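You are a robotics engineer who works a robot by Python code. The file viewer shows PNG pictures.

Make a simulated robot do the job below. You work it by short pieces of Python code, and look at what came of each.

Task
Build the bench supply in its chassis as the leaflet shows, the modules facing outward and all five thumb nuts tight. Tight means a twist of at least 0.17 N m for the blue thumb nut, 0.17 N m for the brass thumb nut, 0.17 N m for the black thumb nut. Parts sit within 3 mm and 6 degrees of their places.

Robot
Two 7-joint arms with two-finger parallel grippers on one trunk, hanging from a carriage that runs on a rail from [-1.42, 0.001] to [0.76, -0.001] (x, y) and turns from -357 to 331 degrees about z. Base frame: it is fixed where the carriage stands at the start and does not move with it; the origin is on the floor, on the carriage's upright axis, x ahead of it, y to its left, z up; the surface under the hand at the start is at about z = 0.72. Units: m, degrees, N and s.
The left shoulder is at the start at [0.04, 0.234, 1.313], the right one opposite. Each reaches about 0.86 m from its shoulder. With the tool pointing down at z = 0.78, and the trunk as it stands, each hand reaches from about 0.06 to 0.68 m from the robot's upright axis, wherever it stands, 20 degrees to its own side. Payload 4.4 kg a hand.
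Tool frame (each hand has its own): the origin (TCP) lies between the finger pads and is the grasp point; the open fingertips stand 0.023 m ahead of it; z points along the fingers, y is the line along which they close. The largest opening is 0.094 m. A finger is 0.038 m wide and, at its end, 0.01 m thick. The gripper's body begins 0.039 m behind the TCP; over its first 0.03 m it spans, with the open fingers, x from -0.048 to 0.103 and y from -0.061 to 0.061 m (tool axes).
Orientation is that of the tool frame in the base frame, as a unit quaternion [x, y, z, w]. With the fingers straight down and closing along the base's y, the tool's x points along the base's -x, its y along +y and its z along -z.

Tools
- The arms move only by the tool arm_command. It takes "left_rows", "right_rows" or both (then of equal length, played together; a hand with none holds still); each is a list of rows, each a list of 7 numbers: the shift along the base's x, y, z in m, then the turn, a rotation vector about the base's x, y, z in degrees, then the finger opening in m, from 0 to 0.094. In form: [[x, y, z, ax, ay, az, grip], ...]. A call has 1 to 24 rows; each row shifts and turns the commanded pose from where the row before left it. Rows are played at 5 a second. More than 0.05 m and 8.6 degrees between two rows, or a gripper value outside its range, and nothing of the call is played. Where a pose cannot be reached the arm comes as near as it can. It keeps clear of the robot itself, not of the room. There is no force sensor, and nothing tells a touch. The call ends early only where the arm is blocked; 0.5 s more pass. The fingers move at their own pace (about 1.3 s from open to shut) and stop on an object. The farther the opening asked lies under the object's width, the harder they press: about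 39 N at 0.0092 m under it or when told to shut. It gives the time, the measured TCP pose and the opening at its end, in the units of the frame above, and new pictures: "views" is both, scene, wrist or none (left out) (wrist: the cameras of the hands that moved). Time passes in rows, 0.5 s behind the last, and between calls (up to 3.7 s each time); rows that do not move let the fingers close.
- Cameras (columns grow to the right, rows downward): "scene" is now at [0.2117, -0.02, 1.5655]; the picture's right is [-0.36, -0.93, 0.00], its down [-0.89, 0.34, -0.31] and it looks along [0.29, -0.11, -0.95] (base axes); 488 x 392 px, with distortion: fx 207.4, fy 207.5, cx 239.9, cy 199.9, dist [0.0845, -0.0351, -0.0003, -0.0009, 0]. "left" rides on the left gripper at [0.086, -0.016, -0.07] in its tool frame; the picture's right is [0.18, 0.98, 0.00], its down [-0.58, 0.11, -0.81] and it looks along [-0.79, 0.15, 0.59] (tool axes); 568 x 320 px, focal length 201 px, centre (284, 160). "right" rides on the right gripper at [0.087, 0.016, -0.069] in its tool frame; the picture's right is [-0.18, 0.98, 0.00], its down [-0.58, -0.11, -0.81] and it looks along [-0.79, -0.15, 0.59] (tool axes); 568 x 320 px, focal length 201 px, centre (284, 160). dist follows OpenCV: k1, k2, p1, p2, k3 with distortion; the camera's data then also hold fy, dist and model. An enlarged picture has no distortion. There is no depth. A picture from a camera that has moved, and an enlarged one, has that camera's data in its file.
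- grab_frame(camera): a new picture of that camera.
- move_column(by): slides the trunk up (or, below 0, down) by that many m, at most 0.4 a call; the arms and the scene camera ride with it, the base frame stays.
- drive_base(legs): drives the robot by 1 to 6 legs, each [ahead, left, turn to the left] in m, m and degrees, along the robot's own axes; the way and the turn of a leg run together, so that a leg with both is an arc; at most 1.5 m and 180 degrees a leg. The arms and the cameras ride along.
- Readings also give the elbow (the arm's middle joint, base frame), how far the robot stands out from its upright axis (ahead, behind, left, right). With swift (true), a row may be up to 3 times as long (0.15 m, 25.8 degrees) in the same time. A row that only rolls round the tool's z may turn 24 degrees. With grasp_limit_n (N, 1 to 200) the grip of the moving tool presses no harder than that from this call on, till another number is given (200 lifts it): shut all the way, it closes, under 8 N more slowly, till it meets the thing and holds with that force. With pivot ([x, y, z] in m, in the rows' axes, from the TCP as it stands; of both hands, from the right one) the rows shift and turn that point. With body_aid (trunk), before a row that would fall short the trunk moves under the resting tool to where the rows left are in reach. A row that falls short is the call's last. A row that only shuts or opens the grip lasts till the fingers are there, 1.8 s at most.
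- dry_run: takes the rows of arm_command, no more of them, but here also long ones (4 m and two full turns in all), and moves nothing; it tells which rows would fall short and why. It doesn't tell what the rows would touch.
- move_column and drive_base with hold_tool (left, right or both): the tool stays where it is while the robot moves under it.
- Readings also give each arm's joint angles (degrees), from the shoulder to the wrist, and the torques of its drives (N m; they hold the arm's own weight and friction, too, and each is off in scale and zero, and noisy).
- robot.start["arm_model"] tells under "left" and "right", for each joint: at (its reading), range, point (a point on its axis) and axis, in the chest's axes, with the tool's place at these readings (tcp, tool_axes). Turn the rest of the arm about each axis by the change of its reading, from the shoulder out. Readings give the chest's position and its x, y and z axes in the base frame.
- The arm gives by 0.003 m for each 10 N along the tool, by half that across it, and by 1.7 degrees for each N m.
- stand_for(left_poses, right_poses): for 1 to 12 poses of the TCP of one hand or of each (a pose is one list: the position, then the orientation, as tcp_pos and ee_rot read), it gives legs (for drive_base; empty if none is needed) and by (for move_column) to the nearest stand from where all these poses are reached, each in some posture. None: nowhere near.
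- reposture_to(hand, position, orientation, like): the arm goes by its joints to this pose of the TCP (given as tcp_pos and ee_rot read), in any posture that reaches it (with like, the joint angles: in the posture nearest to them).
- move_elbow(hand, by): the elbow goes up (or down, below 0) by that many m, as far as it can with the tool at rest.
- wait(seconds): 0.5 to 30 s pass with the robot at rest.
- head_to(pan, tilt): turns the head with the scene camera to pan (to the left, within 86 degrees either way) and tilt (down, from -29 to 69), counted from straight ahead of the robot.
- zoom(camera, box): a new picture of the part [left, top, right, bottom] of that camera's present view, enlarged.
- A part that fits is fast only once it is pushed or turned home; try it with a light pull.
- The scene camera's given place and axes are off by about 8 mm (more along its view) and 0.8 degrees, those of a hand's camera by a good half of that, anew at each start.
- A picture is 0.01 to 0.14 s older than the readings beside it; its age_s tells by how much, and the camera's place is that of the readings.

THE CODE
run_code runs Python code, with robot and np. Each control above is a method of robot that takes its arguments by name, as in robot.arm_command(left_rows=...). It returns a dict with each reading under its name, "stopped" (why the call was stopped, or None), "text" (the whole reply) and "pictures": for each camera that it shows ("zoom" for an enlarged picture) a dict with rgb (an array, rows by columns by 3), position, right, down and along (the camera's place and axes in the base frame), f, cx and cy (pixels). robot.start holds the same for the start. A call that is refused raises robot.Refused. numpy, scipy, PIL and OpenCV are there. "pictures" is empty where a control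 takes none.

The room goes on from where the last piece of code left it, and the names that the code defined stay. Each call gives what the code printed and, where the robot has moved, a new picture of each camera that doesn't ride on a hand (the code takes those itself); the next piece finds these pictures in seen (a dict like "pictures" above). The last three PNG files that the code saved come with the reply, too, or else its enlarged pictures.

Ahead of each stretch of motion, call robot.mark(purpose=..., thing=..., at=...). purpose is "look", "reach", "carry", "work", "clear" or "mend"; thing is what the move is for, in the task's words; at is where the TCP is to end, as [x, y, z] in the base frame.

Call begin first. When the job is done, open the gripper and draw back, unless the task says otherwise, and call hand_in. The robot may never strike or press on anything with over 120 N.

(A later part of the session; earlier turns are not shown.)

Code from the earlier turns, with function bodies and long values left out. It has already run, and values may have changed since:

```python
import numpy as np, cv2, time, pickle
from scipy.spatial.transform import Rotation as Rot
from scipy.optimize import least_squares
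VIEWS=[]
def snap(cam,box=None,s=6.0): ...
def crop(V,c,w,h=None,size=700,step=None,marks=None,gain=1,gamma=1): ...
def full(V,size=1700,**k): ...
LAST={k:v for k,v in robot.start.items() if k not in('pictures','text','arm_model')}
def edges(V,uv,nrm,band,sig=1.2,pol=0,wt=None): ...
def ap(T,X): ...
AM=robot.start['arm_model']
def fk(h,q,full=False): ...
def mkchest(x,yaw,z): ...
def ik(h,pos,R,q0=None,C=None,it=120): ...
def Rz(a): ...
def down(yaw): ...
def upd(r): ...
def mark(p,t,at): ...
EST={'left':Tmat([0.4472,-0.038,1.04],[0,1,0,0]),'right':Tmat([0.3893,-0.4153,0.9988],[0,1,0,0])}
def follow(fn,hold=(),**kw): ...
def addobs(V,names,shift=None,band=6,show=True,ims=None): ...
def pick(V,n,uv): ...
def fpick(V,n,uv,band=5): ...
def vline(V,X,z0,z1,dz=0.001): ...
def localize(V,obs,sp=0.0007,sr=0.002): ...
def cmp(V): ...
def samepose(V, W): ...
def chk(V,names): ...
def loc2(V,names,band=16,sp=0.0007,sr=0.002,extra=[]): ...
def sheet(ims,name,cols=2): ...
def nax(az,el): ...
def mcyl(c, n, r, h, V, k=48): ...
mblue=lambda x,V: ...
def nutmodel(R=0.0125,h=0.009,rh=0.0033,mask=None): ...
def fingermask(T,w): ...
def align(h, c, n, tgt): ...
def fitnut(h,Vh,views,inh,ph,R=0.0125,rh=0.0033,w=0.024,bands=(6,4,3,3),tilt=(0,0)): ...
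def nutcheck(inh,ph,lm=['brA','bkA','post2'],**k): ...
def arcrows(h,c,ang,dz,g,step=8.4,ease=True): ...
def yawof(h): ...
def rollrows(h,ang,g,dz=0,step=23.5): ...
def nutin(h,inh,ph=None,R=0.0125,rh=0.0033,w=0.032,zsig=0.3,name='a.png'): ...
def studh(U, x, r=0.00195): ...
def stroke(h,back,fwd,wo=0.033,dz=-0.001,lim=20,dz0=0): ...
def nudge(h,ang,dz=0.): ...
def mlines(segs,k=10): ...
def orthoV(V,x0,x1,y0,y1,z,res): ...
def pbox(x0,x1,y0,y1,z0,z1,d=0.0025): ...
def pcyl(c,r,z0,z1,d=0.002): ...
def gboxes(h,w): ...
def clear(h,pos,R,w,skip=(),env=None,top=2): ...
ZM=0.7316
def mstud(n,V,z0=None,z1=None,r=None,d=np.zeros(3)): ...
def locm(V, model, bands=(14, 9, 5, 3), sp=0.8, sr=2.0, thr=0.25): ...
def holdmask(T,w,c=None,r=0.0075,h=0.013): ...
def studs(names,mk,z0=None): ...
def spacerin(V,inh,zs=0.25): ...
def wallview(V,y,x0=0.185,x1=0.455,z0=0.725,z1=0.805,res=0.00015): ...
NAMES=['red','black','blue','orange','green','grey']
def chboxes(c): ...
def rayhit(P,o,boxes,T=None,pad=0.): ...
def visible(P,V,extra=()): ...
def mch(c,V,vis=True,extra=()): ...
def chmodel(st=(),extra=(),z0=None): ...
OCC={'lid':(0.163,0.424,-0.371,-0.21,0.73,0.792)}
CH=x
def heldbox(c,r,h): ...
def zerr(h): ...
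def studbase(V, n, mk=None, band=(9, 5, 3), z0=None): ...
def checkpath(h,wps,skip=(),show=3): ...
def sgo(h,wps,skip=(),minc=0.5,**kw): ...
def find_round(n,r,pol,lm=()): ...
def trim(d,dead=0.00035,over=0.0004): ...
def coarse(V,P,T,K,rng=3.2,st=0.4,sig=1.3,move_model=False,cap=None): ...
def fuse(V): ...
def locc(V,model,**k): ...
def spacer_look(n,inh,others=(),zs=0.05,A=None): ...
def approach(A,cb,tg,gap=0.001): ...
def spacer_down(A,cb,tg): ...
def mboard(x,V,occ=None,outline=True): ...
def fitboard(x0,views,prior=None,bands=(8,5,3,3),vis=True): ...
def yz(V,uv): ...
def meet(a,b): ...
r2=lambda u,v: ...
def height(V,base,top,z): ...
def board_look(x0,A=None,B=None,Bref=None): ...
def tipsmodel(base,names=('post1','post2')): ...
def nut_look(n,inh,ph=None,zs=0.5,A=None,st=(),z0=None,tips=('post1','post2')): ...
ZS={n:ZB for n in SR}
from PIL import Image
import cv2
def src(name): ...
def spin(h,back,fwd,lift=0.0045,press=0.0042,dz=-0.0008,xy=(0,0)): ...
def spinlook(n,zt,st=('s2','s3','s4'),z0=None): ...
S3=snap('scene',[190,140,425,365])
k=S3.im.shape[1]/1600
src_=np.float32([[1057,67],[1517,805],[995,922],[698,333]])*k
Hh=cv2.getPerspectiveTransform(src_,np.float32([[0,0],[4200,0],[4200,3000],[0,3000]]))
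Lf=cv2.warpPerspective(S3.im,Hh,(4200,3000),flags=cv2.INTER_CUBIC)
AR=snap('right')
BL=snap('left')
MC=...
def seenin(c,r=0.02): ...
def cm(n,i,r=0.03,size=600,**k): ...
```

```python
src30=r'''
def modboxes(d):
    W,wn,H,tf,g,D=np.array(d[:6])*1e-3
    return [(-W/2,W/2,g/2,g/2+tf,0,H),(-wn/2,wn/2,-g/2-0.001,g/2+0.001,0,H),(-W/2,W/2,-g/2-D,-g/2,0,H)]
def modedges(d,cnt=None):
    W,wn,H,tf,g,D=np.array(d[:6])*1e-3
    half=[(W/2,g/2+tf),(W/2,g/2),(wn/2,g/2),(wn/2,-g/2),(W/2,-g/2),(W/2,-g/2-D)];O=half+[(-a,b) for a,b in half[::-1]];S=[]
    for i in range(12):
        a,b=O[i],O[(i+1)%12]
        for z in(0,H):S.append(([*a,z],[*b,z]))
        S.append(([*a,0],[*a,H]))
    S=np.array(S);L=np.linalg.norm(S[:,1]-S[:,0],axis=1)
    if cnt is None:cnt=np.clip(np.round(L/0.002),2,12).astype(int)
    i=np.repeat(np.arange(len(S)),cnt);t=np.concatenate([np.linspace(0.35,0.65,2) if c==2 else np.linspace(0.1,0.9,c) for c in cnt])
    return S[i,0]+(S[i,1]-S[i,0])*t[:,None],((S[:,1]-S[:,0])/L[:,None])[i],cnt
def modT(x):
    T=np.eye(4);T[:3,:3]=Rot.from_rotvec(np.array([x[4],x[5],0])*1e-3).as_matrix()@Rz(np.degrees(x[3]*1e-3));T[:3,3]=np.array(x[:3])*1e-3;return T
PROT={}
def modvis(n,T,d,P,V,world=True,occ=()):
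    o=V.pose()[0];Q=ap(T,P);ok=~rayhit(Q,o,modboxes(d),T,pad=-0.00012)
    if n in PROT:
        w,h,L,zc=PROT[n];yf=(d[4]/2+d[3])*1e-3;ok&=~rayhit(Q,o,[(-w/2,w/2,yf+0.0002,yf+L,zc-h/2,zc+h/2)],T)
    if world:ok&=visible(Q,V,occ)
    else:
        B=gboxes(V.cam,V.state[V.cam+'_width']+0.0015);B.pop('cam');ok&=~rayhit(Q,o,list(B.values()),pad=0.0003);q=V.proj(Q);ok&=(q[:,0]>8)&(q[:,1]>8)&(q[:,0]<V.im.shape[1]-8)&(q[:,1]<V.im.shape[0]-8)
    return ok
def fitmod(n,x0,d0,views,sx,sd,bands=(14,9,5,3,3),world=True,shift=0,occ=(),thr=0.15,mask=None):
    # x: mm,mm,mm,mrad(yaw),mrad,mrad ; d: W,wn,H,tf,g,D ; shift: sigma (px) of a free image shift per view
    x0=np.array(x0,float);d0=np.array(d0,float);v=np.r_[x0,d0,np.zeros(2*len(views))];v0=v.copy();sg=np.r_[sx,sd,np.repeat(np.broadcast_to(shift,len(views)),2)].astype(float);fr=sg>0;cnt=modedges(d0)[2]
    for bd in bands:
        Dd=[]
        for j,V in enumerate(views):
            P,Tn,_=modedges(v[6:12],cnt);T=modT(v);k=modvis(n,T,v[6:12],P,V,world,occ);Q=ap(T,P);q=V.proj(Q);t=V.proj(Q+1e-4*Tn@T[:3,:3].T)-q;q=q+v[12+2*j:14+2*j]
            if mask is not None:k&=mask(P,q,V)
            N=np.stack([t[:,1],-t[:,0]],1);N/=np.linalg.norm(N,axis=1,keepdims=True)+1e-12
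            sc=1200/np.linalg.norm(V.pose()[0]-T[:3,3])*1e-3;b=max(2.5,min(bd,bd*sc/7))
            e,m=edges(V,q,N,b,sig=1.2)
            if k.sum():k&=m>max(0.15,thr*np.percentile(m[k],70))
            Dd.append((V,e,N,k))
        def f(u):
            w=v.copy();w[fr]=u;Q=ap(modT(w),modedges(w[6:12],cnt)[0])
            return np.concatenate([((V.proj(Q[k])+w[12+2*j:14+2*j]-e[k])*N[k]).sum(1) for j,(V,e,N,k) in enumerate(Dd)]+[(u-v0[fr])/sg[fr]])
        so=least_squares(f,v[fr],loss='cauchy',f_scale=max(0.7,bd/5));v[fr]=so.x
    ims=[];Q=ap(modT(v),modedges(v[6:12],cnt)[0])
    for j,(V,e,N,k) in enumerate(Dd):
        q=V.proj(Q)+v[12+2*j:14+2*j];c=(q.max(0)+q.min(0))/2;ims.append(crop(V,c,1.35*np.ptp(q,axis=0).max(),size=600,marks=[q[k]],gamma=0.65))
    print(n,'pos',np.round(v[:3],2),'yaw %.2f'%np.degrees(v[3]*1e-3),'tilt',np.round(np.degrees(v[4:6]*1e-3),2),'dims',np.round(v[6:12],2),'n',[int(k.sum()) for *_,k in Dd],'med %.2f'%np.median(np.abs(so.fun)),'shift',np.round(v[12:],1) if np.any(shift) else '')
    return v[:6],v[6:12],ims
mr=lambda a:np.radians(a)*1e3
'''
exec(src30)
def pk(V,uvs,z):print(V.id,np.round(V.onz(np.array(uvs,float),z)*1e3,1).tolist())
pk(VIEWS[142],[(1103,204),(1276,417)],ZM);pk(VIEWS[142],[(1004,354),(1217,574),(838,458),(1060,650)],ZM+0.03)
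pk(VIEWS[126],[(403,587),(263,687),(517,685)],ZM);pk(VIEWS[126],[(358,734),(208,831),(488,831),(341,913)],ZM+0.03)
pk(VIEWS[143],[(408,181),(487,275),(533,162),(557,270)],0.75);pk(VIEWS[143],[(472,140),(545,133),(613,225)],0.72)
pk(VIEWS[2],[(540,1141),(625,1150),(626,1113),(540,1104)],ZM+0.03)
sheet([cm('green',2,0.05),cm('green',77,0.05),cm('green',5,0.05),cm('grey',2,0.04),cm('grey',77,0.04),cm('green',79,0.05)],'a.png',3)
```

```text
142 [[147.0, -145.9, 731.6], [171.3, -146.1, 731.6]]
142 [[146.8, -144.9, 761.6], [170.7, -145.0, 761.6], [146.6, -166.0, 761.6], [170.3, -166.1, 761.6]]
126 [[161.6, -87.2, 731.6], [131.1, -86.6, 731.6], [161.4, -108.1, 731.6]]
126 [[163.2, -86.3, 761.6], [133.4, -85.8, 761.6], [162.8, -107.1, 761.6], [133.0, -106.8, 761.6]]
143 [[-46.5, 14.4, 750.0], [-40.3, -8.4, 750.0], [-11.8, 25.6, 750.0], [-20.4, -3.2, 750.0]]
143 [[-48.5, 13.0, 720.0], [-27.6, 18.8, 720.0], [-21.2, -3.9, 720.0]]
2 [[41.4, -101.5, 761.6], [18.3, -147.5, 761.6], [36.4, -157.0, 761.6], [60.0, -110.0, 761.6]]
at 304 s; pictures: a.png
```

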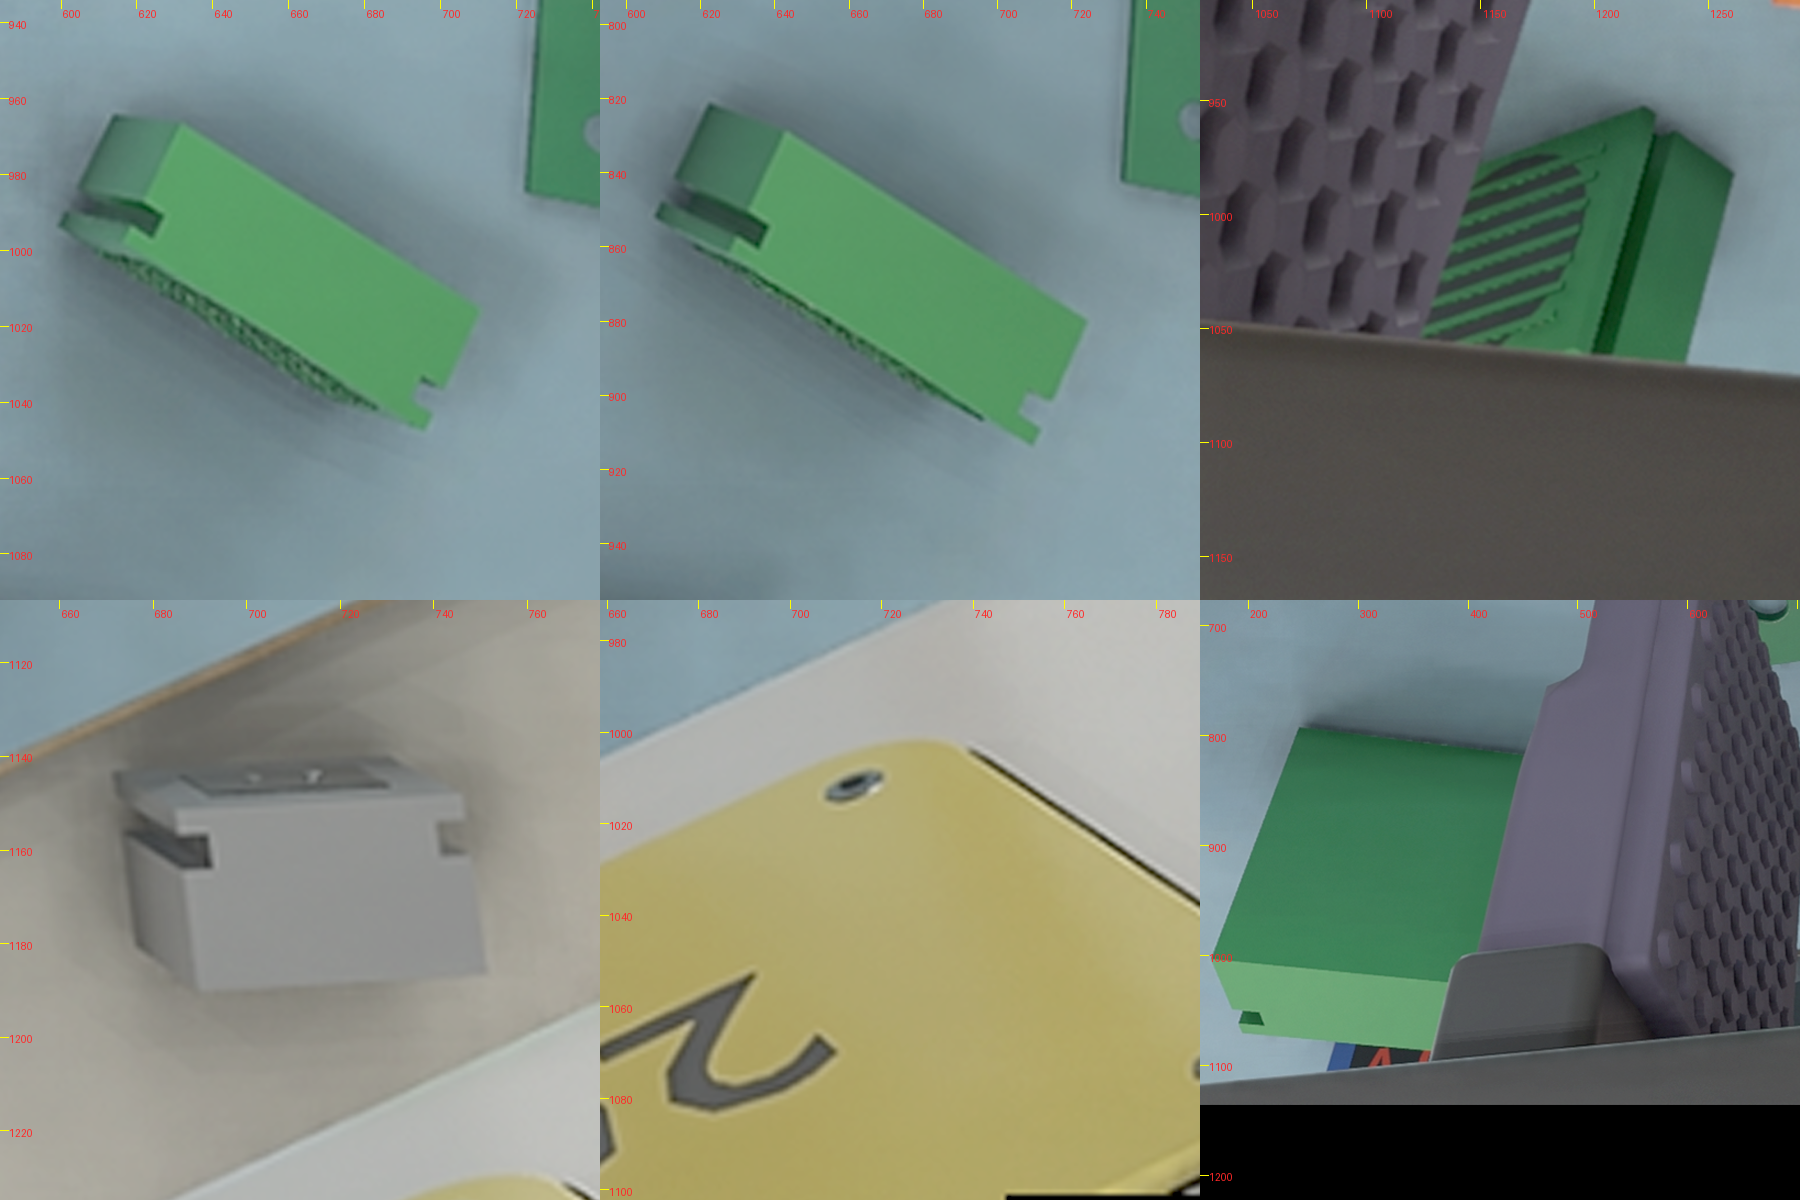

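```python
MOD={}
def fromback(V,a,b,z,D,zb):
    P=V.onz(np.array([a,b],float),z);c=P.mean(0);t=(P[1]-P[0])[:2];t/=np.linalg.norm(t);f=np.array([-t[1],t[0]]);print(np.linalg.norm(P[1]-P[0]),f)
    return [*((c[:2]+f*(D+2)*1e-3)*1e3),zb*1e3,np.arctan2(-f[0],f[1])*1e3,0,0]
PROT.update(red=(0.012,0.012,0.007,0.015),black=(0.012,0.012,0.007,0.015),orange=(0.016,0.011,0.003,0.015))
SX=[10,10,0.5,200,0,0];SD=[2,2,0.7,1,1,2];ims=[]
x,d,im=fitmod('black',[158.8,-161.7,731.6,mr(180),0,0],[24,16.4,30,2.5,4,14.5],[VIEWS[i] for i in(142,134,122,125)],SX,SD,shift=4);MOD['black']=(x,d);ims+=im[:3]
x,d,im=fitmod('orange',[147,-102.8,731.6,mr(179),0,0],[30,22.4,30,2.5,4,14.5],[VIEWS[i] for i in(126,132,125,142,122)],SX,SD,shift=4);MOD['orange']=(x,d);ims+=im[:3]
sheet(ims,'a.png',3);ims=[]
x,d,im=fitmod('red',[-27.5,7.3,720,mr(-75),0,0],MOD['black'][1],[VIEWS[i] for i in(143,5,2)],SX,[.2]*6,shift=4,bands=(20,14,9,5,3));MOD['red']=(x,d);ims+=im
x,d,im=fitmod('blue',[44.5,-131.8,731.6,mr(-116.7),0,0],[52,44.4,30,2.5,4,14.5],[VIEWS[i] for i in(2,141,126)],SX,[2,2,.3,.3,.3,2],shift=4,bands=(20,14,9,5,3));MOD['blue']=(x,d);ims+=im
sheet(ims,'b.png',3);ims=[]
x0=fromback(VIEWS[2],(710,1016),(631,966),ZM+0.048,14.5,ZM)
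x,d,im=fitmod('green',x0,[54,46.2,48,2.5,4,14.5],[VIEWS[i] for i in(2,77,5,79)],SX,[2,2,1,.3,.3,2],shift=4,bands=(20,14,9,5,3));MOD['green']=(x,d);ims+=im
x0=fromback(VIEWS[2],(690,1190),(752,1186),0.75,16,0.72)
x,d,im=fitmod('grey',x0,[38,30.2,30,2.5,4,16],[VIEWS[i] for i in(2,6)],SX,[2,2,.3,.3,.3,3],shift=0,bands=(20,14,9,5,3));MOD['grey']=(x,d);ims+=im
sheet(ims,'c.png',3)
```

```text
black pos [ 158.8 -161.7  731.6] yaw 180.00 tilt [0. 0.] dims [24.  16.4 30.   2.5  4.  14.5] n [0, 0, 0, 0] med 0.00 shift [0. 0. 0. 0. 0. 0. 0. 0.]
orange pos [ 146.25 -102.94  733.41] yaw 179.27 tilt [0. 0.] dims [30.05 22.04 28.23  3.08  4.09 14.03] n [138, 138, 78, 46, 63] med 0.27 shift [ 3.6 -8.9  5.5 -7.5 -2.4 -0.5 -0.   3.4 -3.4 -0.3]
red pos [-28.8    7.35 720.1 ] yaw -75.46 tilt [0. 0.] dims [24.02 16.16 28.77  3.23  3.97 14.15] n [136, 135, 120] med 0.17 shift [ 1.   3.8 -0.8 -0.5 -1.  -1.4]
blue pos [  41.77 -131.82  731.61] yaw -117.46 tilt [0. 0.] dims [52.12 43.57 28.31  3.7   4.03 13.63] n [141, 139, 99] med 0.32 shift [-0.8 -1.9 -0.9 -0.8 -0.1 -1.5]
0.05429292812793193 [-0.5999  0.8001]
green pos [  81.92 -195.7   731.67] yaw 37.53 tilt [0. 0.] dims [54.26 46.35 46.59  3.17  4.08 14.1 ] n [149, 152, 67, 41] med 0.22 shift [ 2.4 -0.4  3.  -0.  -2.7  3.8 -0.9  2.4]
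0.03816607769393111 [ 0.9511 -0.3089]
grey pos [  -7.78 -200.97  720.  ] yaw -108.87 tilt [0. 0.] dims [38.46 30.18 28.    3.42  0.02 18.31] n [122, 119] med 0.29 shift
at 304 s; pictures: a.png, b.png, c.png
```

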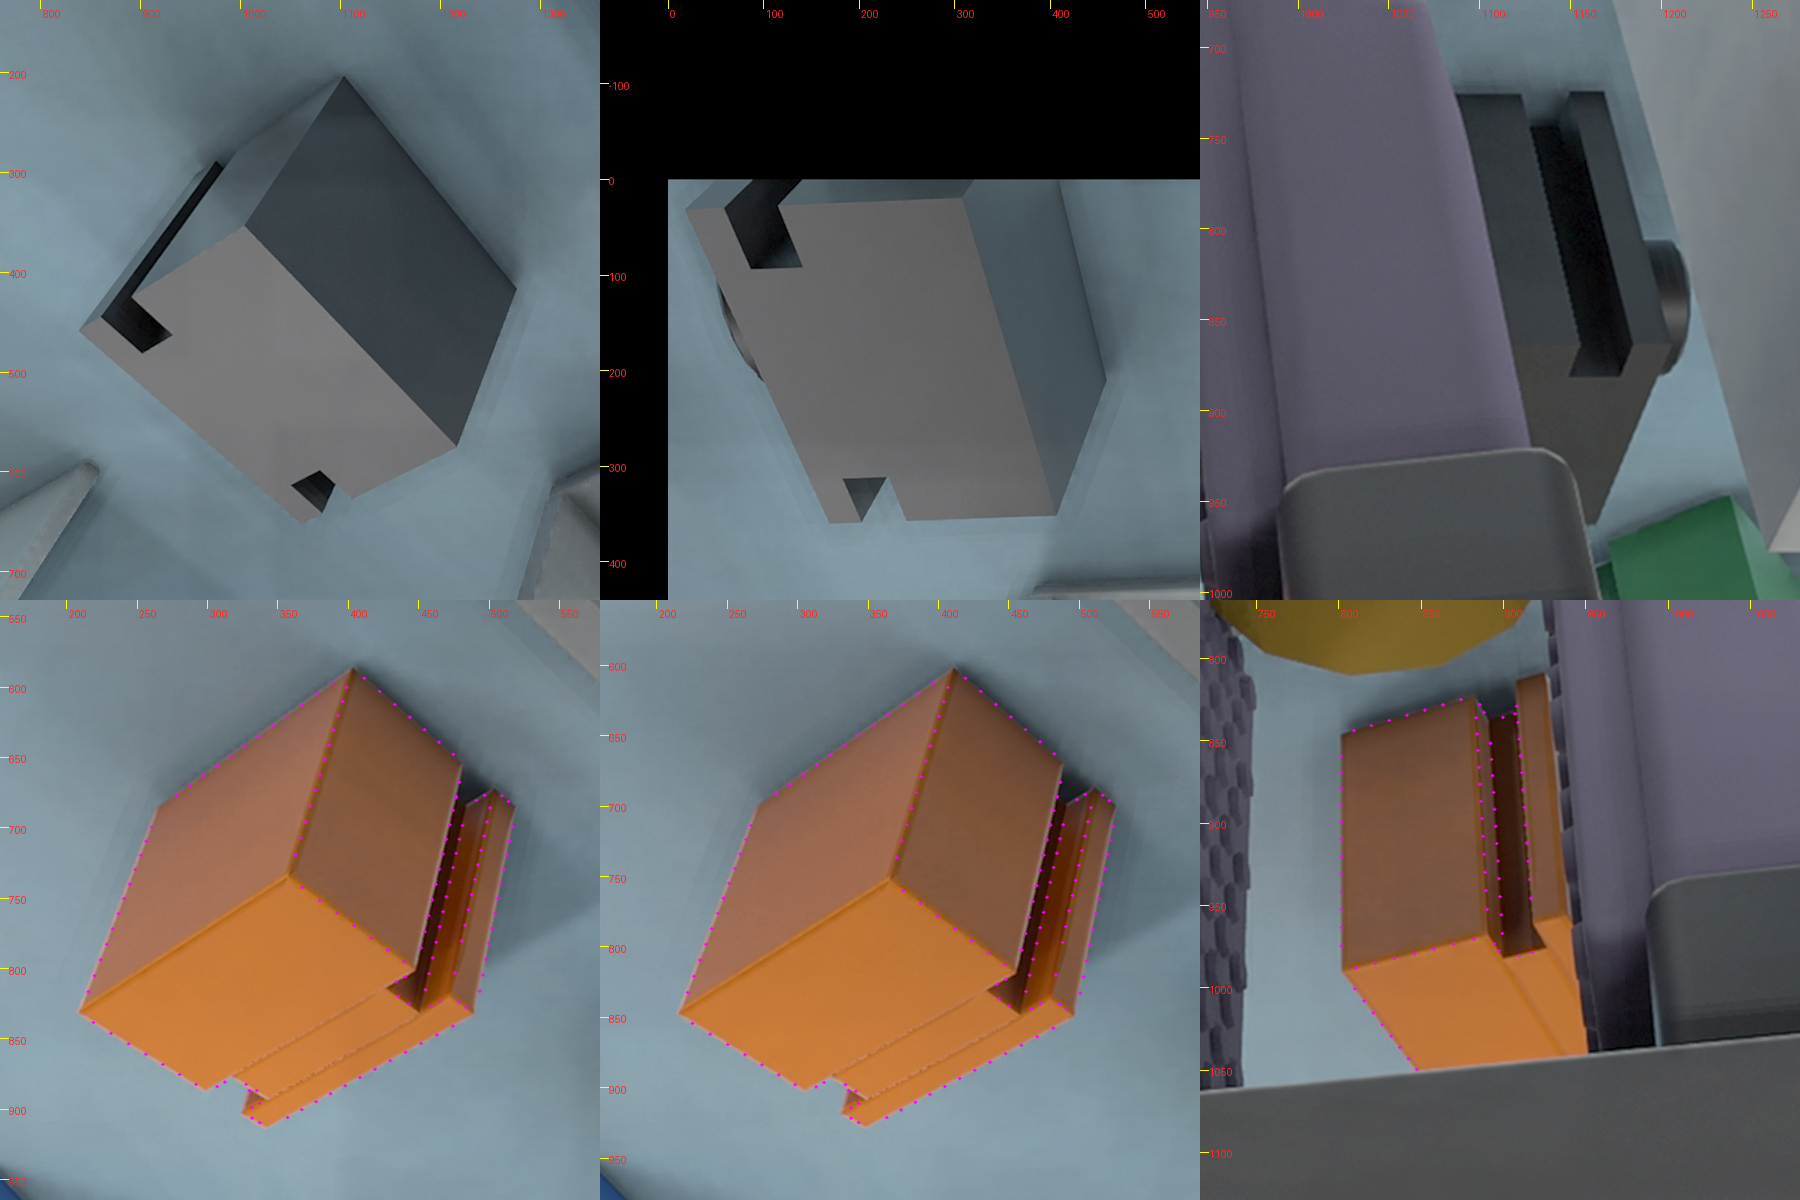

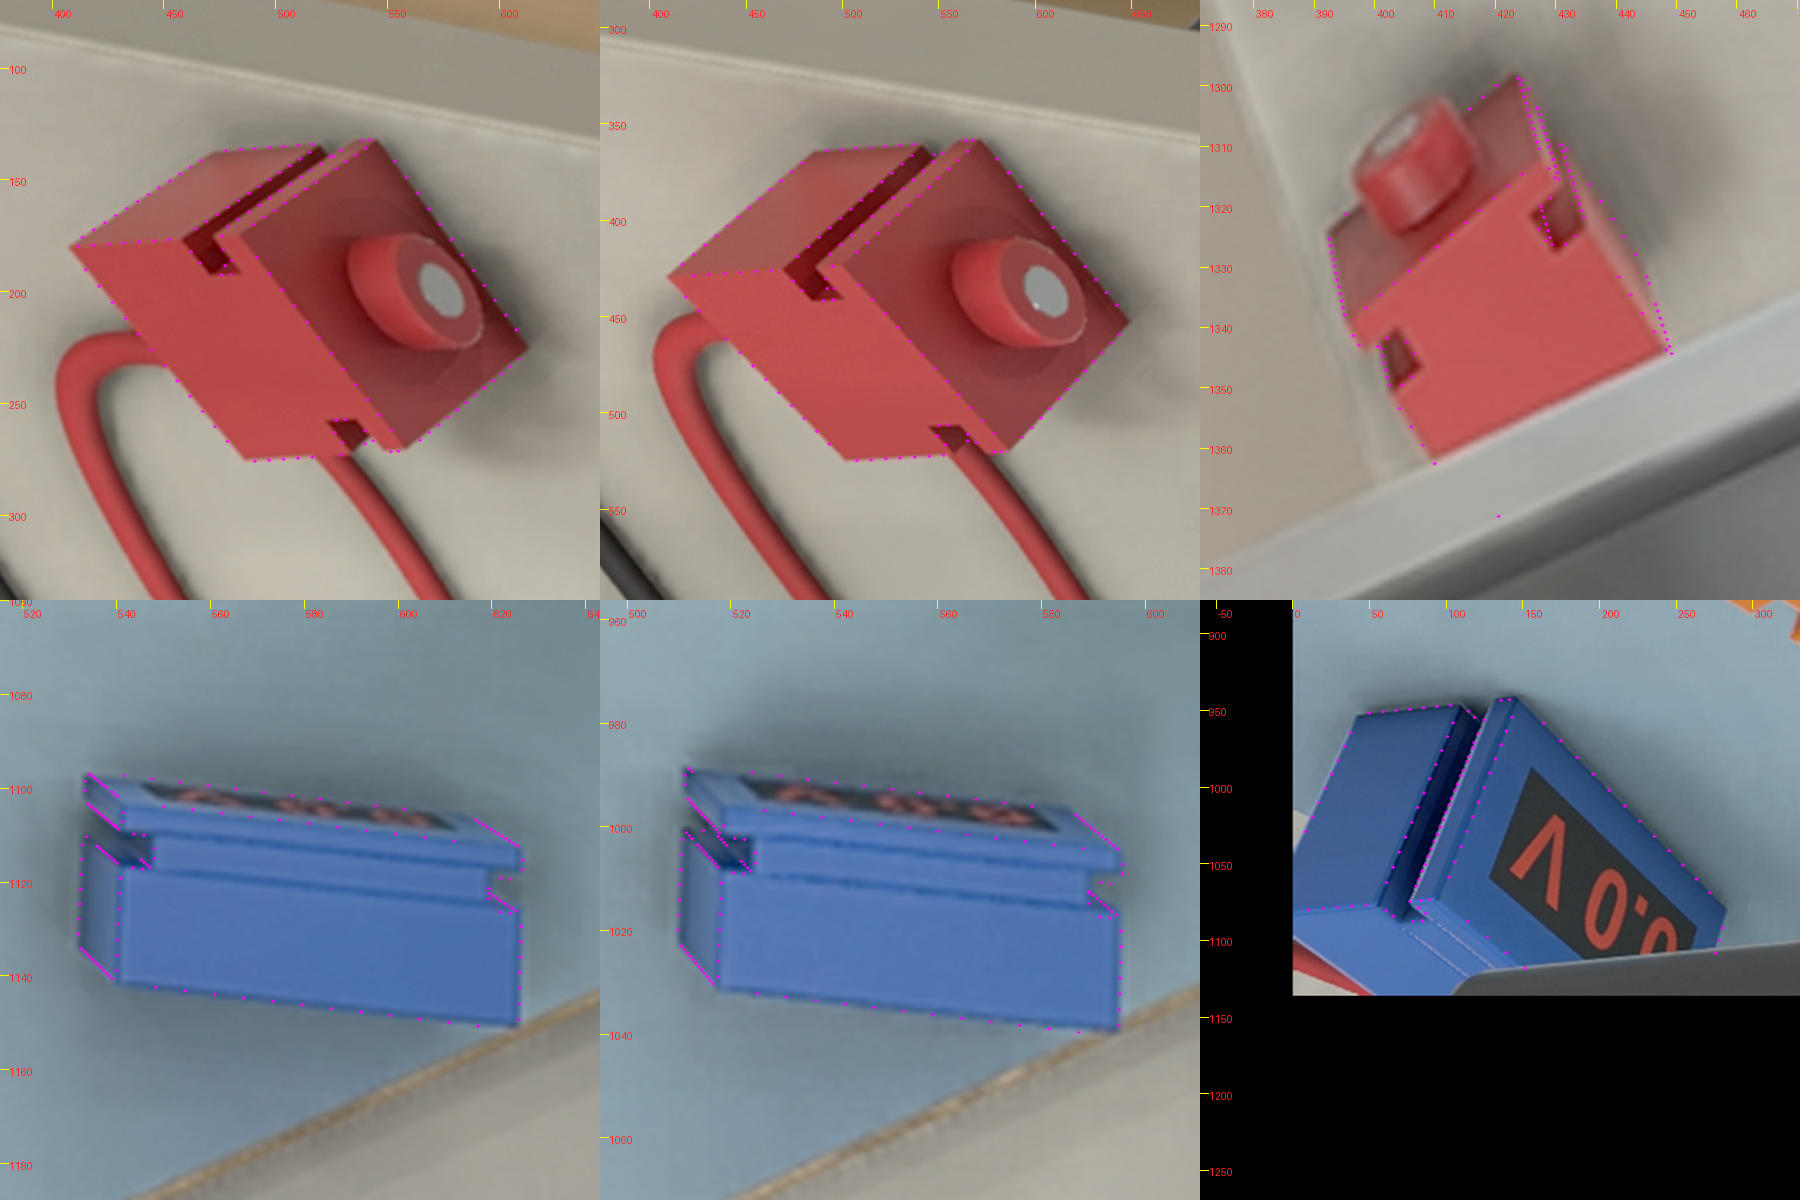

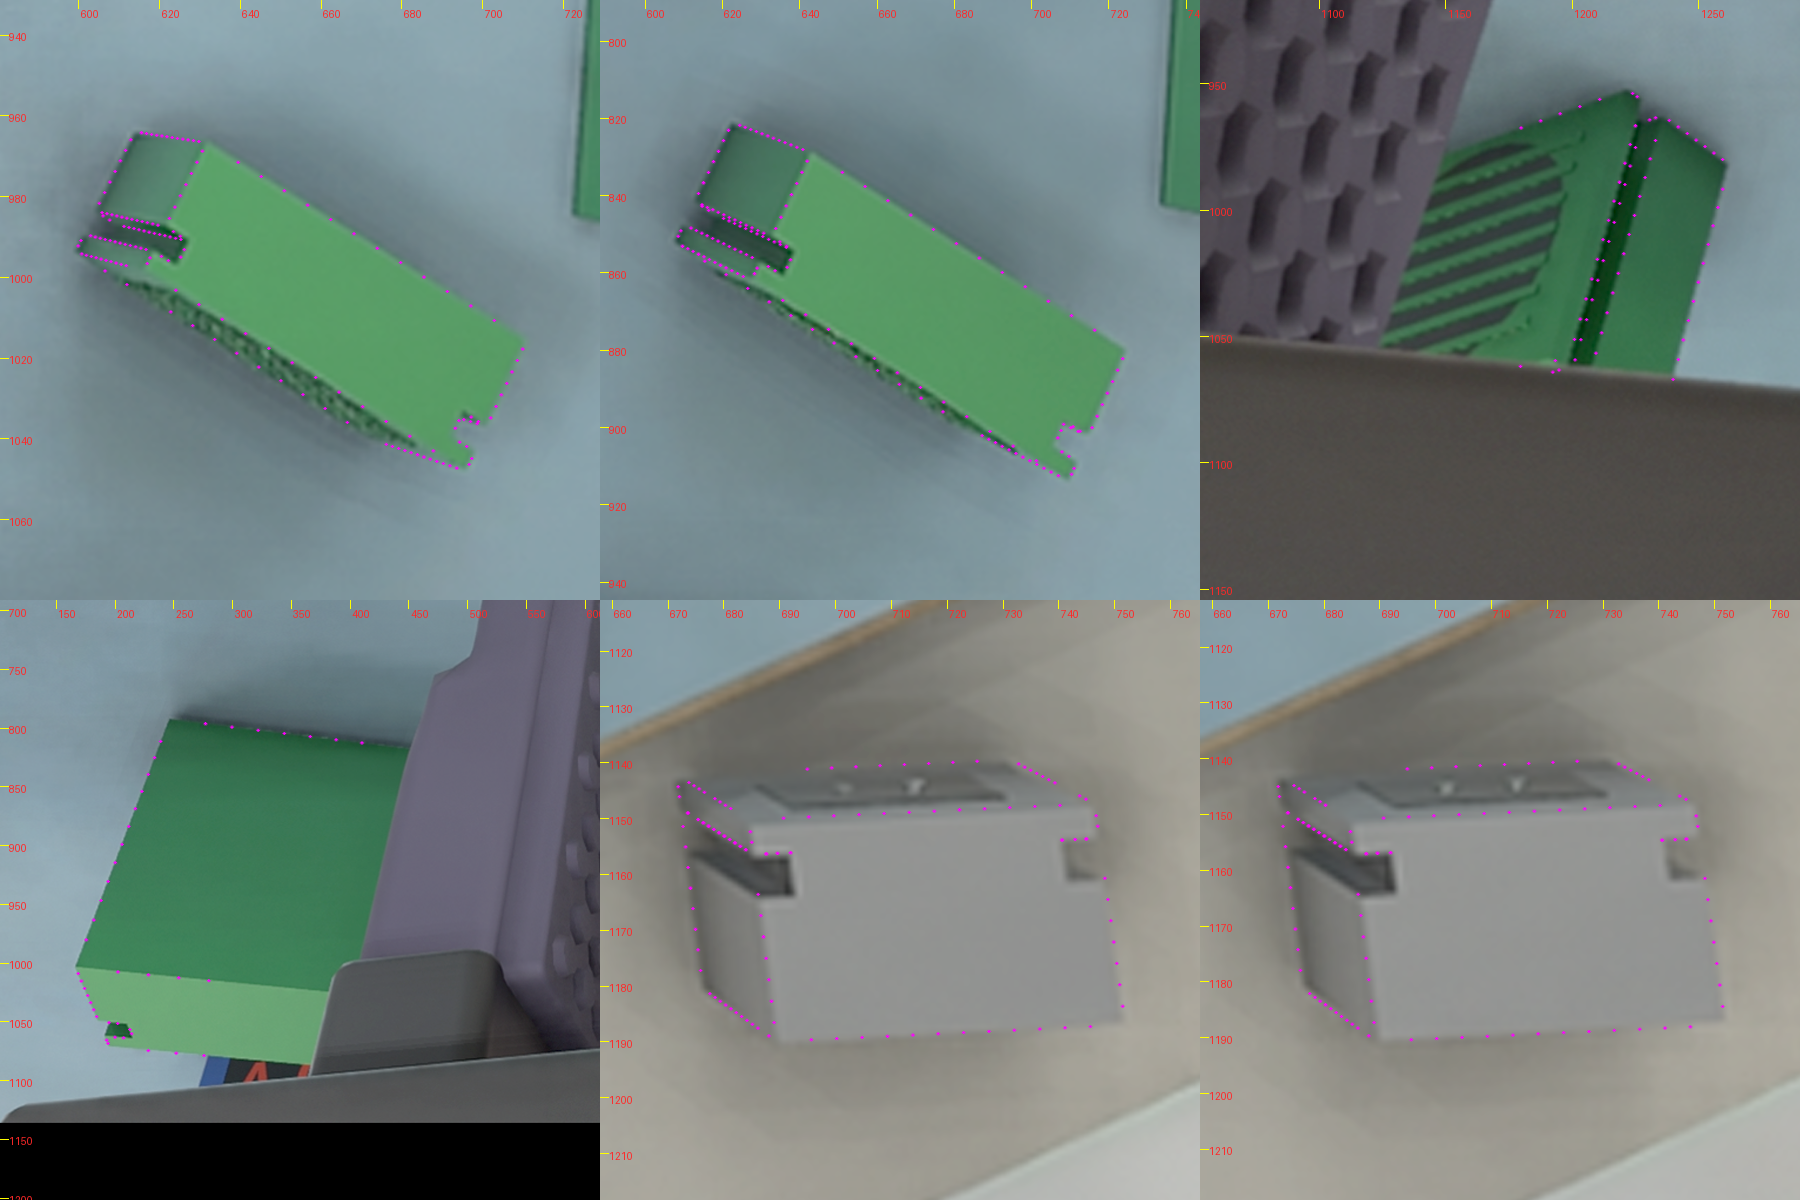

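```python
print(OCC.keys())
for k in list(OCC):
    if k not in('lid','toroid','bn','brA','brB'):print(k,np.round(OCC[k],3))
DIM={n:np.array([W,W-8,46.5 if n=='green' else 28.5,3,4,14.]) for n,W in dict(red=24,black=24,blue=52,orange=30,green=54,grey=38).items()}
MP={n:np.array(MOD[n][0]) for n in MOD};MP['orange'][2]=731.6;MP['orange'][:2]=[146.8,-102.8];MP['grey'][:2]=[-9.8,-200.3];MP['red'][2]=720
NX=dict(zip(NAMES,CH[8:].reshape(6,2)));print(NX,CH[:8])
GD=dict(red=7,black=7,orange=7,blue=12,green=16,grey=12);FLIP=dict(red=0,black=180,blue=180,orange=0,green=0,grey=180)
def home(n):
    back=n in('green','grey');return np.array([NX[n].mean(),CH[3]+1.5 if back else CH[2]-1.5,CH[7] if n=='green' else CH[6],mr(180 if back else 0),0,0])
def gpose(n,x):
    T=modT(x);return ap(T,[0,-0.0055,(DIM[n][2]-GD[n]+23.5)*1e-3]),np.degrees(x[3]*1e-3)+FLIP[n]
PO=[]
for n in NAMES:
    a,ya=gpose(n,MP[n]);b,yb=gpose(n,home(n));print(n,np.round(a,4),round(ya,1),np.round(b,4),yb);PO+=[(a,ya),(b+[0,0,0.0],yb)]
print(robot.stand_for(right_poses=[[*map(float,p),*Rot.from_matrix(down(y)).as_quat()] for p,y in PO])['text'])
for x0,hd,z0 in((-0.12,0,1.413),(-0.16,0,1.413),(-0.2,0,1.413),(-0.16,0,1.35),(-0.2,0,1.35),(-0.25,0,1.33)):
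    C=mkchest(x0,hd,z0);o=[]
    for p,y in PO:
        q,e=ik('right',p,down(y),q0=[5,25,-70,90,10,-70,10],C=C);el=ap(C,fk('right',q,True)[2][3]);o.append('%d/%d/%.0f e(%.2f %.2f %.2f)'%(q[3],q[5],e*1e3,*el))
    print(x0,z0,' '.join(o))
print(AM['right']['range'],LAST['stands out'])
W_=snap('left',[0,130,200,320],s=4);full(W_,1100).save('a.png')
```

```text
dict_keys(['lid', 'toroid', 'bn', 'post1', 'post2', 'black', 'board', 'bp0', 'bp1', 'bp2', 'bp3', 'brA', 'brB'])
post1 [ 0.313  0.325 -0.052 -0.04   0.734  0.798]
post2 [ 0.313  0.325 -0.122 -0.11   0.734  0.798]
black [ 0.14   0.178 -0.175 -0.135  0.73   0.77 ]
board [ 0.197  0.291 -0.123 -0.037  0.735  0.748]
bp0 [ 0.235  0.253 -0.088 -0.064  0.749  0.775]
bp1 [ 0.264  0.276 -0.092 -0.08   0.749  0.767]
bp2 [ 0.212  0.224 -0.08  -0.068  0.749  0.767]
bp3 [ 0.231  0.257 -0.117 -0.107  0.749  0.759]
{'red': array([220.2633, 237.6587]), 'black': array([265.3984, 282.7457]), 'blue': array([331.5334, 376.883 ]), 'orange': array([397.7329, 421.0351]), 'green': array([235.4691, 282.5516]), 'grey': array([378.6597, 409.9273])} [ 193.8751  444.3526   -0.5362 -160.9482  797.8259  734.8     767.6531  749.6189]
red [-0.0341  0.006   0.765 ] -75.5 [ 0.229  -0.0075  0.8127] 0.0
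black [ 0.1588 -0.1562  0.7766] 360.0 [ 0.2741 -0.0075  0.8127] 180.0
blue [ 0.0369 -0.1293  0.7716] 62.5 [ 0.3542 -0.0075  0.8077] 180.0
orange [ 0.1469 -0.0973  0.7766] 179.3 [ 0.4094 -0.0075  0.8127] 0.0
green [ 0.0853 -0.2001  0.7857] 37.5 [ 0.259  -0.1539  0.8036] 180.0
grey [-0.015  -0.1985  0.76  ] 71.1 [ 0.3943 -0.1539  0.8077] 360.0
legs: []
by: -0.1
-0.12 1.413 89/-66/0 e(-0.25 -0.18 1.08) 78/-82/0 e(0.01 -0.23 1.05) 90/-73/0 e(-0.06 -0.36 1.06) 70/-62/0 e(0.18 -0.27 1.14) 98/-69/0 e(-0.07 -0.40 1.08) 50/-58/0 e(0.19 -0.22 1.15) 89/-59/0 e(0.13 -0.36 1.13) 27/-64/0 e(0.16 -0.15 1.14) 101/-67/0 e(-0.07 -0.44 1.10) 82/-55/0 e(0.16 -0.39 1.17) 100/-60/0 e(-0.09 -0.46 1.11) 53/-71/0 e(0.12 -0.28 1.10)
-0.16 1.413 87/-68/0 e(-0.26 -0.18 1.07) 71/-80/0 e(-0.00 -0.22 1.06) 85/-73/0 e(-0.08 -0.35 1.06) 62/-61/0 e(0.15 -0.25 1.15) 96/-69/0 e(-0.08 -0.40 1.08) 34/-56/0 e(0.15 -0.18 1.16) 84/-57/0 e(0.10 -0.36 1.13) 16/-59/20 e(0.15 -0.13 1.17) 97/-68/0 e(-0.09 -0.43 1.10) 75/-55/0 e(0.13 -0.37 1.17) 99/-60/0 e(-0.11 -0.45 1.11) 37/-66/0 e(0.12 -0.25 1.13)
-0.2 1.413 85/-70/0 e(-0.28 -0.17 1.06) 63/-78/0 e(-0.01 -0.21 1.07) 80/-73/0 e(-0.08 -0.34 1.06) 51/-59/0 e(0.11 -0.23 1.15) 92/-69/0 e(-0.10 -0.39 1.08) 11/-53/12 e(0.11 -0.12 1.18) 78/-56/0 e(0.07 -0.34 1.14) 23/-61/50 e(0.11 -0.15 1.16) 93/-68/0 e(-0.11 -0.42 1.09) 67/-54/0 e(0.10 -0.35 1.17) 96/-61/0 e(-0.12 -0.45 1.10) 19/-59/13 e(0.12 -0.21 1.16)
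-0.16 1.35 101/-79/0 e(-0.29 -0.18 1.02) 84/-92/0 e(-0.00 -0.24 0.99) 99/-83/0 e(-0.08 -0.37 1.00) 76/-69/0 e(0.16 -0.29 1.11) 109/-78/0 e(-0.08 -0.42 1.03) 55/-66/0 e(0.17 -0.24 1.12) 97/-66/0 e(0.11 -0.38 1.09) 34/-73/0 e(0.14 -0.16 1.09) 110/-77/0 e(-0.09 -0.46 1.05) 88/-63/0 e(0.13 -0.41 1.13) 112/-69/0 e(-0.11 -0.48 1.06) 57/-79/0 e(0.11 -0.28 1.05)
-0.2 1.35 99/-81/0 e(-0.30 -0.17 1.00) 77/-90/0 e(-0.01 -0.23 1.00) 93/-83/0 e(-0.09 -0.36 1.00) 67/-68/0 e(0.13 -0.27 1.11) 106/-78/0 e(-0.10 -0.41 1.02) 40/-64/0 e(0.14 -0.20 1.12) 92/-64/0 e(0.08 -0.38 1.10) 12/-63/15 e(0.14 -0.12 1.15) 106/-77/0 e(-0.11 -0.45 1.04) 80/-62/0 e(0.10 -0.39 1.13) 110/-69/0 e(-0.13 -0.47 1.06) 41/-74/0 e(0.10 -0.25 1.08)
-0.25 1.33 99/-87/0 e(-0.31 -0.17 0.97) 70/-90/0 e(-0.02 -0.21 1.00) 89/-86/0 e(-0.10 -0.35 0.99) 58/-68/0 e(0.09 -0.25 1.11) 104/-81/0 e(-0.12 -0.41 1.01) 14/-61/5 e(0.09 -0.13 1.13) 88/-65/0 e(0.05 -0.37 1.09) 29/-71/50 e(0.08 -0.16 1.11) 103/-80/0 e(-0.13 -0.44 1.03) 73/-64/0 e(0.07 -0.37 1.12) 110/-73/0 e(-0.15 -0.47 1.04) 15/-65/7 e(0.11 -0.20 1.13)
[[-66.0, 170.0], [-23.0, 147.0], [-147.0, 147.0], [2.0, 144.0], [-164.0, 164.0], [-115.0, 115.0], [-172.0, 172.0]] [0.367, 0.126, 0.517, 0.411]
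at 304 s; pictures: scene, a.png
```

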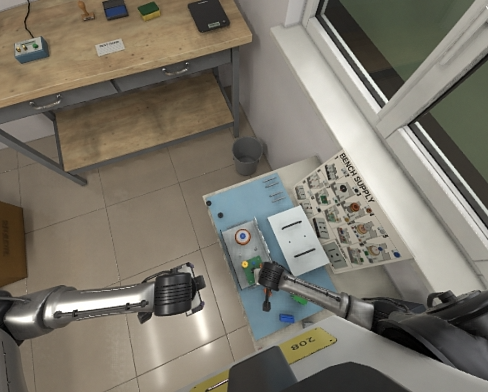

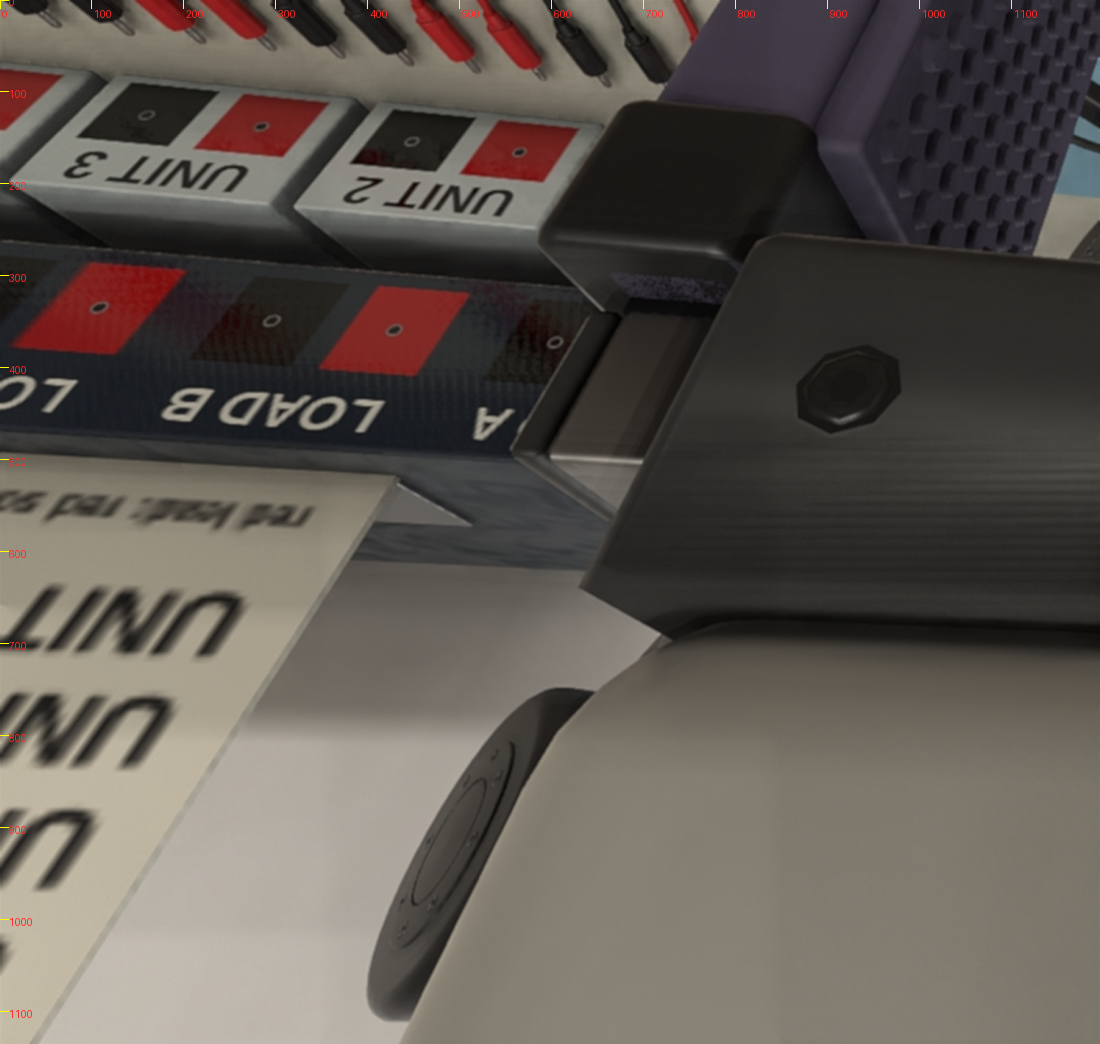

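```python
samepose(W_,BL)
for z in(0.72,):print('unit foot',W_.onz(np.array([[350,98.],[75,70]]),z))
for z in(0.80,0.82,0.85,0.88):
    a=W_.onz(np.array([435,522.]),z);b=W_.onp(np.array([40,1130.]),a,[1,0,0]);print(z,np.round(a,3),np.round(b,3),np.round(W_.onz(np.array([[385,612.],[620,620],[0,492]]),z),3).tolist())
print('scene corner');
for z in(0.80,0.82,0.85):print(z,np.round(S3.onz(np.array([[1570,1112.],[1210,1088]])*k_ if False else np.array([[1570,1112.],[1210,1088]])*S3.im.shape[1]/1600,z),3).tolist())
OCC.pop('black')
for x0,hd,z0 in((0.056,0,1.413),(0.056,0,1.36),(0.0,0,1.413),(-0.05,0,1.413),(-0.08,0,1.413)):
    C=mkchest(x0,hd,z0);o=[]
    for p,y in PO:
        q,e=ik('right',p,down(y),q0=[-10,20,-50,95,0,-72,60],C=C);el=ap(C,fk('right',q,True)[2][3]);o.append('%d/%d/%d/%.0f e(%.2f %.2f %.2f)'%(q[0],q[1],q[3],e*1e3,*el))
    print(x0,z0,' '.join(o))
```

```text
unit foot [[-0.2979 -0.355   0.72  ]
 [-0.4112 -0.356   0.72  ]]
0.8 [-0.429 -0.736  0.8  ] [-0.429 -0.733  1.124] [[-0.594, -0.968, 0.8], [-0.419, -0.958, 0.8], [-0.669, -0.727, 0.8]]
0.82 [-0.384 -0.673  0.82 ] [-0.384 -0.671  1.123] [[-0.537, -0.891, 0.82], [-0.374, -0.881, 0.82], [-0.608, -0.666, 0.82]]
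0.85 [-0.316 -0.58   0.85 ] [-0.316 -0.578  1.121] [[-0.453, -0.774, 0.85], [-0.307, -0.765, 0.85], [-0.516, -0.573, 0.85]]
0.88 [-0.247 -0.487  0.88 ] [-0.247 -0.485  1.119] [[-0.369, -0.658, 0.88], [-0.24, -0.65, 0.88], [-0.424, -0.481, 0.88]]
scene corner
0.8 [[-0.081, -0.609, 0.8], [0.002, -0.431, 0.8]]
0.82 [[-0.073, -0.596, 0.82], [0.008, -0.422, 0.82]]
0.85 [[-0.061, -0.575, 0.85], [0.017, -0.407, 0.85]]
0.056 1.413 -47/-1/85/0 e(-0.16 -0.20 1.14) -8/10/97/0 e(0.06 -0.28 1.04) -19/30/103/0 e(0.00 -0.40 1.09) -27/-20/99/50 e(-0.04 -0.10 1.09) -13/33/101/0 e(0.02 -0.42 1.09) -14/-20/90/50 e(0.04 -0.10 1.07) -42/-22/101/34 e(-0.11 -0.09 1.14) 11/4/77/0 e(0.19 -0.24 1.05) -18/41/107/0 e(0.01 -0.46 1.13) -27/-20/103/0 e(-0.04 -0.11 1.09) -18/40/98/0 e(0.01 -0.46 1.12) 6/22/89/0 e(0.16 -0.36 1.06)
0.056 1.36 -51/1/96/0 e(-0.18 -0.22 1.11) -9/11/107/0 e(0.05 -0.28 0.99) -21/33/114/0 e(-0.00 -0.42 1.05) -30/-21/110/50 e(-0.05 -0.10 1.04) -15/36/112/0 e(0.02 -0.43 1.05) -16/-21/101/50 e(0.03 -0.10 1.02) -47/-20/113/39 e(-0.14 -0.10 1.10) 11/5/88/0 e(0.19 -0.25 1.00) -20/45/118/0 e(0.01 -0.48 1.09) -30/-22/114/0 e(-0.05 -0.10 1.04) -19/45/110/0 e(0.00 -0.48 1.09) 5/24/100/0 e(0.15 -0.37 1.01)
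0.0 1.413 -42/-2/88/0 e(-0.20 -0.20 1.12) -2/8/92/0 e(0.04 -0.27 1.04) -13/28/100/0 e(-0.02 -0.39 1.08) -18/-20/94/50 e(-0.04 -0.10 1.07) -8/33/101/0 e(-0.00 -0.42 1.09) -5/-22/82/50 e(0.04 -0.09 1.07) -34/-20/100/35 e(-0.13 -0.10 1.11) 18/1/67/0 e(0.18 -0.22 1.06) -12/41/106/0 e(-0.01 -0.46 1.12) -18/-22/98/0 e(-0.04 -0.09 1.07) -12/41/100/0 e(-0.02 -0.46 1.12) 12/19/81/0 e(0.14 -0.34 1.07)
-0.05 1.413 -38/-2/89/0 e(-0.22 -0.20 1.10) 2/7/87/0 e(0.03 -0.26 1.04) -7/26/97/0 e(-0.04 -0.38 1.07) -10/-20/88/50 e(-0.04 -0.10 1.06) -3/33/101/0 e(-0.03 -0.41 1.08) 3/-21/73/50 e(0.04 -0.10 1.07) -27/-20/97/36 e(-0.15 -0.10 1.09) 25/-1/56/0 e(0.17 -0.20 1.08) -7/40/105/0 e(-0.04 -0.46 1.11) -11/-21/93/0 e(-0.05 -0.10 1.06) -8/41/101/0 e(-0.05 -0.46 1.12) 19/16/71/0 e(0.13 -0.32 1.07)
-0.08 1.413 -35/-3/89/0 e(-0.23 -0.19 1.09) 6/6/84/0 e(0.02 -0.25 1.04) -4/25/95/0 e(-0.05 -0.38 1.07) -5/-22/83/50 e(-0.04 -0.09 1.07) -1/32/100/0 e(-0.04 -0.41 1.08) 9/-21/67/50 e(0.05 -0.10 1.07) -23/-20/94/37 e(-0.15 -0.10 1.08) 29/-4/46/0 e(0.16 -0.18 1.10) -4/39/103/0 e(-0.05 -0.45 1.11) -6/-20/89/0 e(-0.05 -0.11 1.06) -5/41/101/0 e(-0.06 -0.46 1.11) 23/13/64/0 e(0.13 -0.30 1.08)
at 304 s; pictures: none, as the robot has not moved
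```

```python
def drypath(h,pts):
    T=EST[h];p=T[:3,3].copy();y=yawof(h);rows=[]
    for q,yw in pts:
        k=max(1,int(np.ceil(abs(yw-y)/100)));d=(np.array(q)-p)/k
        rows+=[[*map(float,d),0,0,float((yw-y)/k),0.034]]*k;p=np.array(q);y=yw
    return robot.dry_run(**{h+'_rows':rows})['text']
YAW=dict(red=(-75.5,0),black=(0,180),blue=(62.5,180),orange=(179.3,0),green=(37.5,180),grey=(71.1,0))
p0=EST['right'][:3,3]+[0,0,0.09]
for n in NAMES:
    a,_=gpose(n,MP[n]);b,_=gpose(n,home(n));ya,yb=YAW[n]
    print(n,drypath('right',[(p0,-17),([a[0],a[1],0.86],ya),(a,ya),([a[0],a[1],0.86],ya),([b[0],b[1],0.88],yb),(b,yb)])[:500])
```

```text
red every row is in reach
black every row is in reach
blue every row is in reach
orange every row is in reach
green every row is in reach
grey every row is in reach
at 304 s; pictures: scene
```

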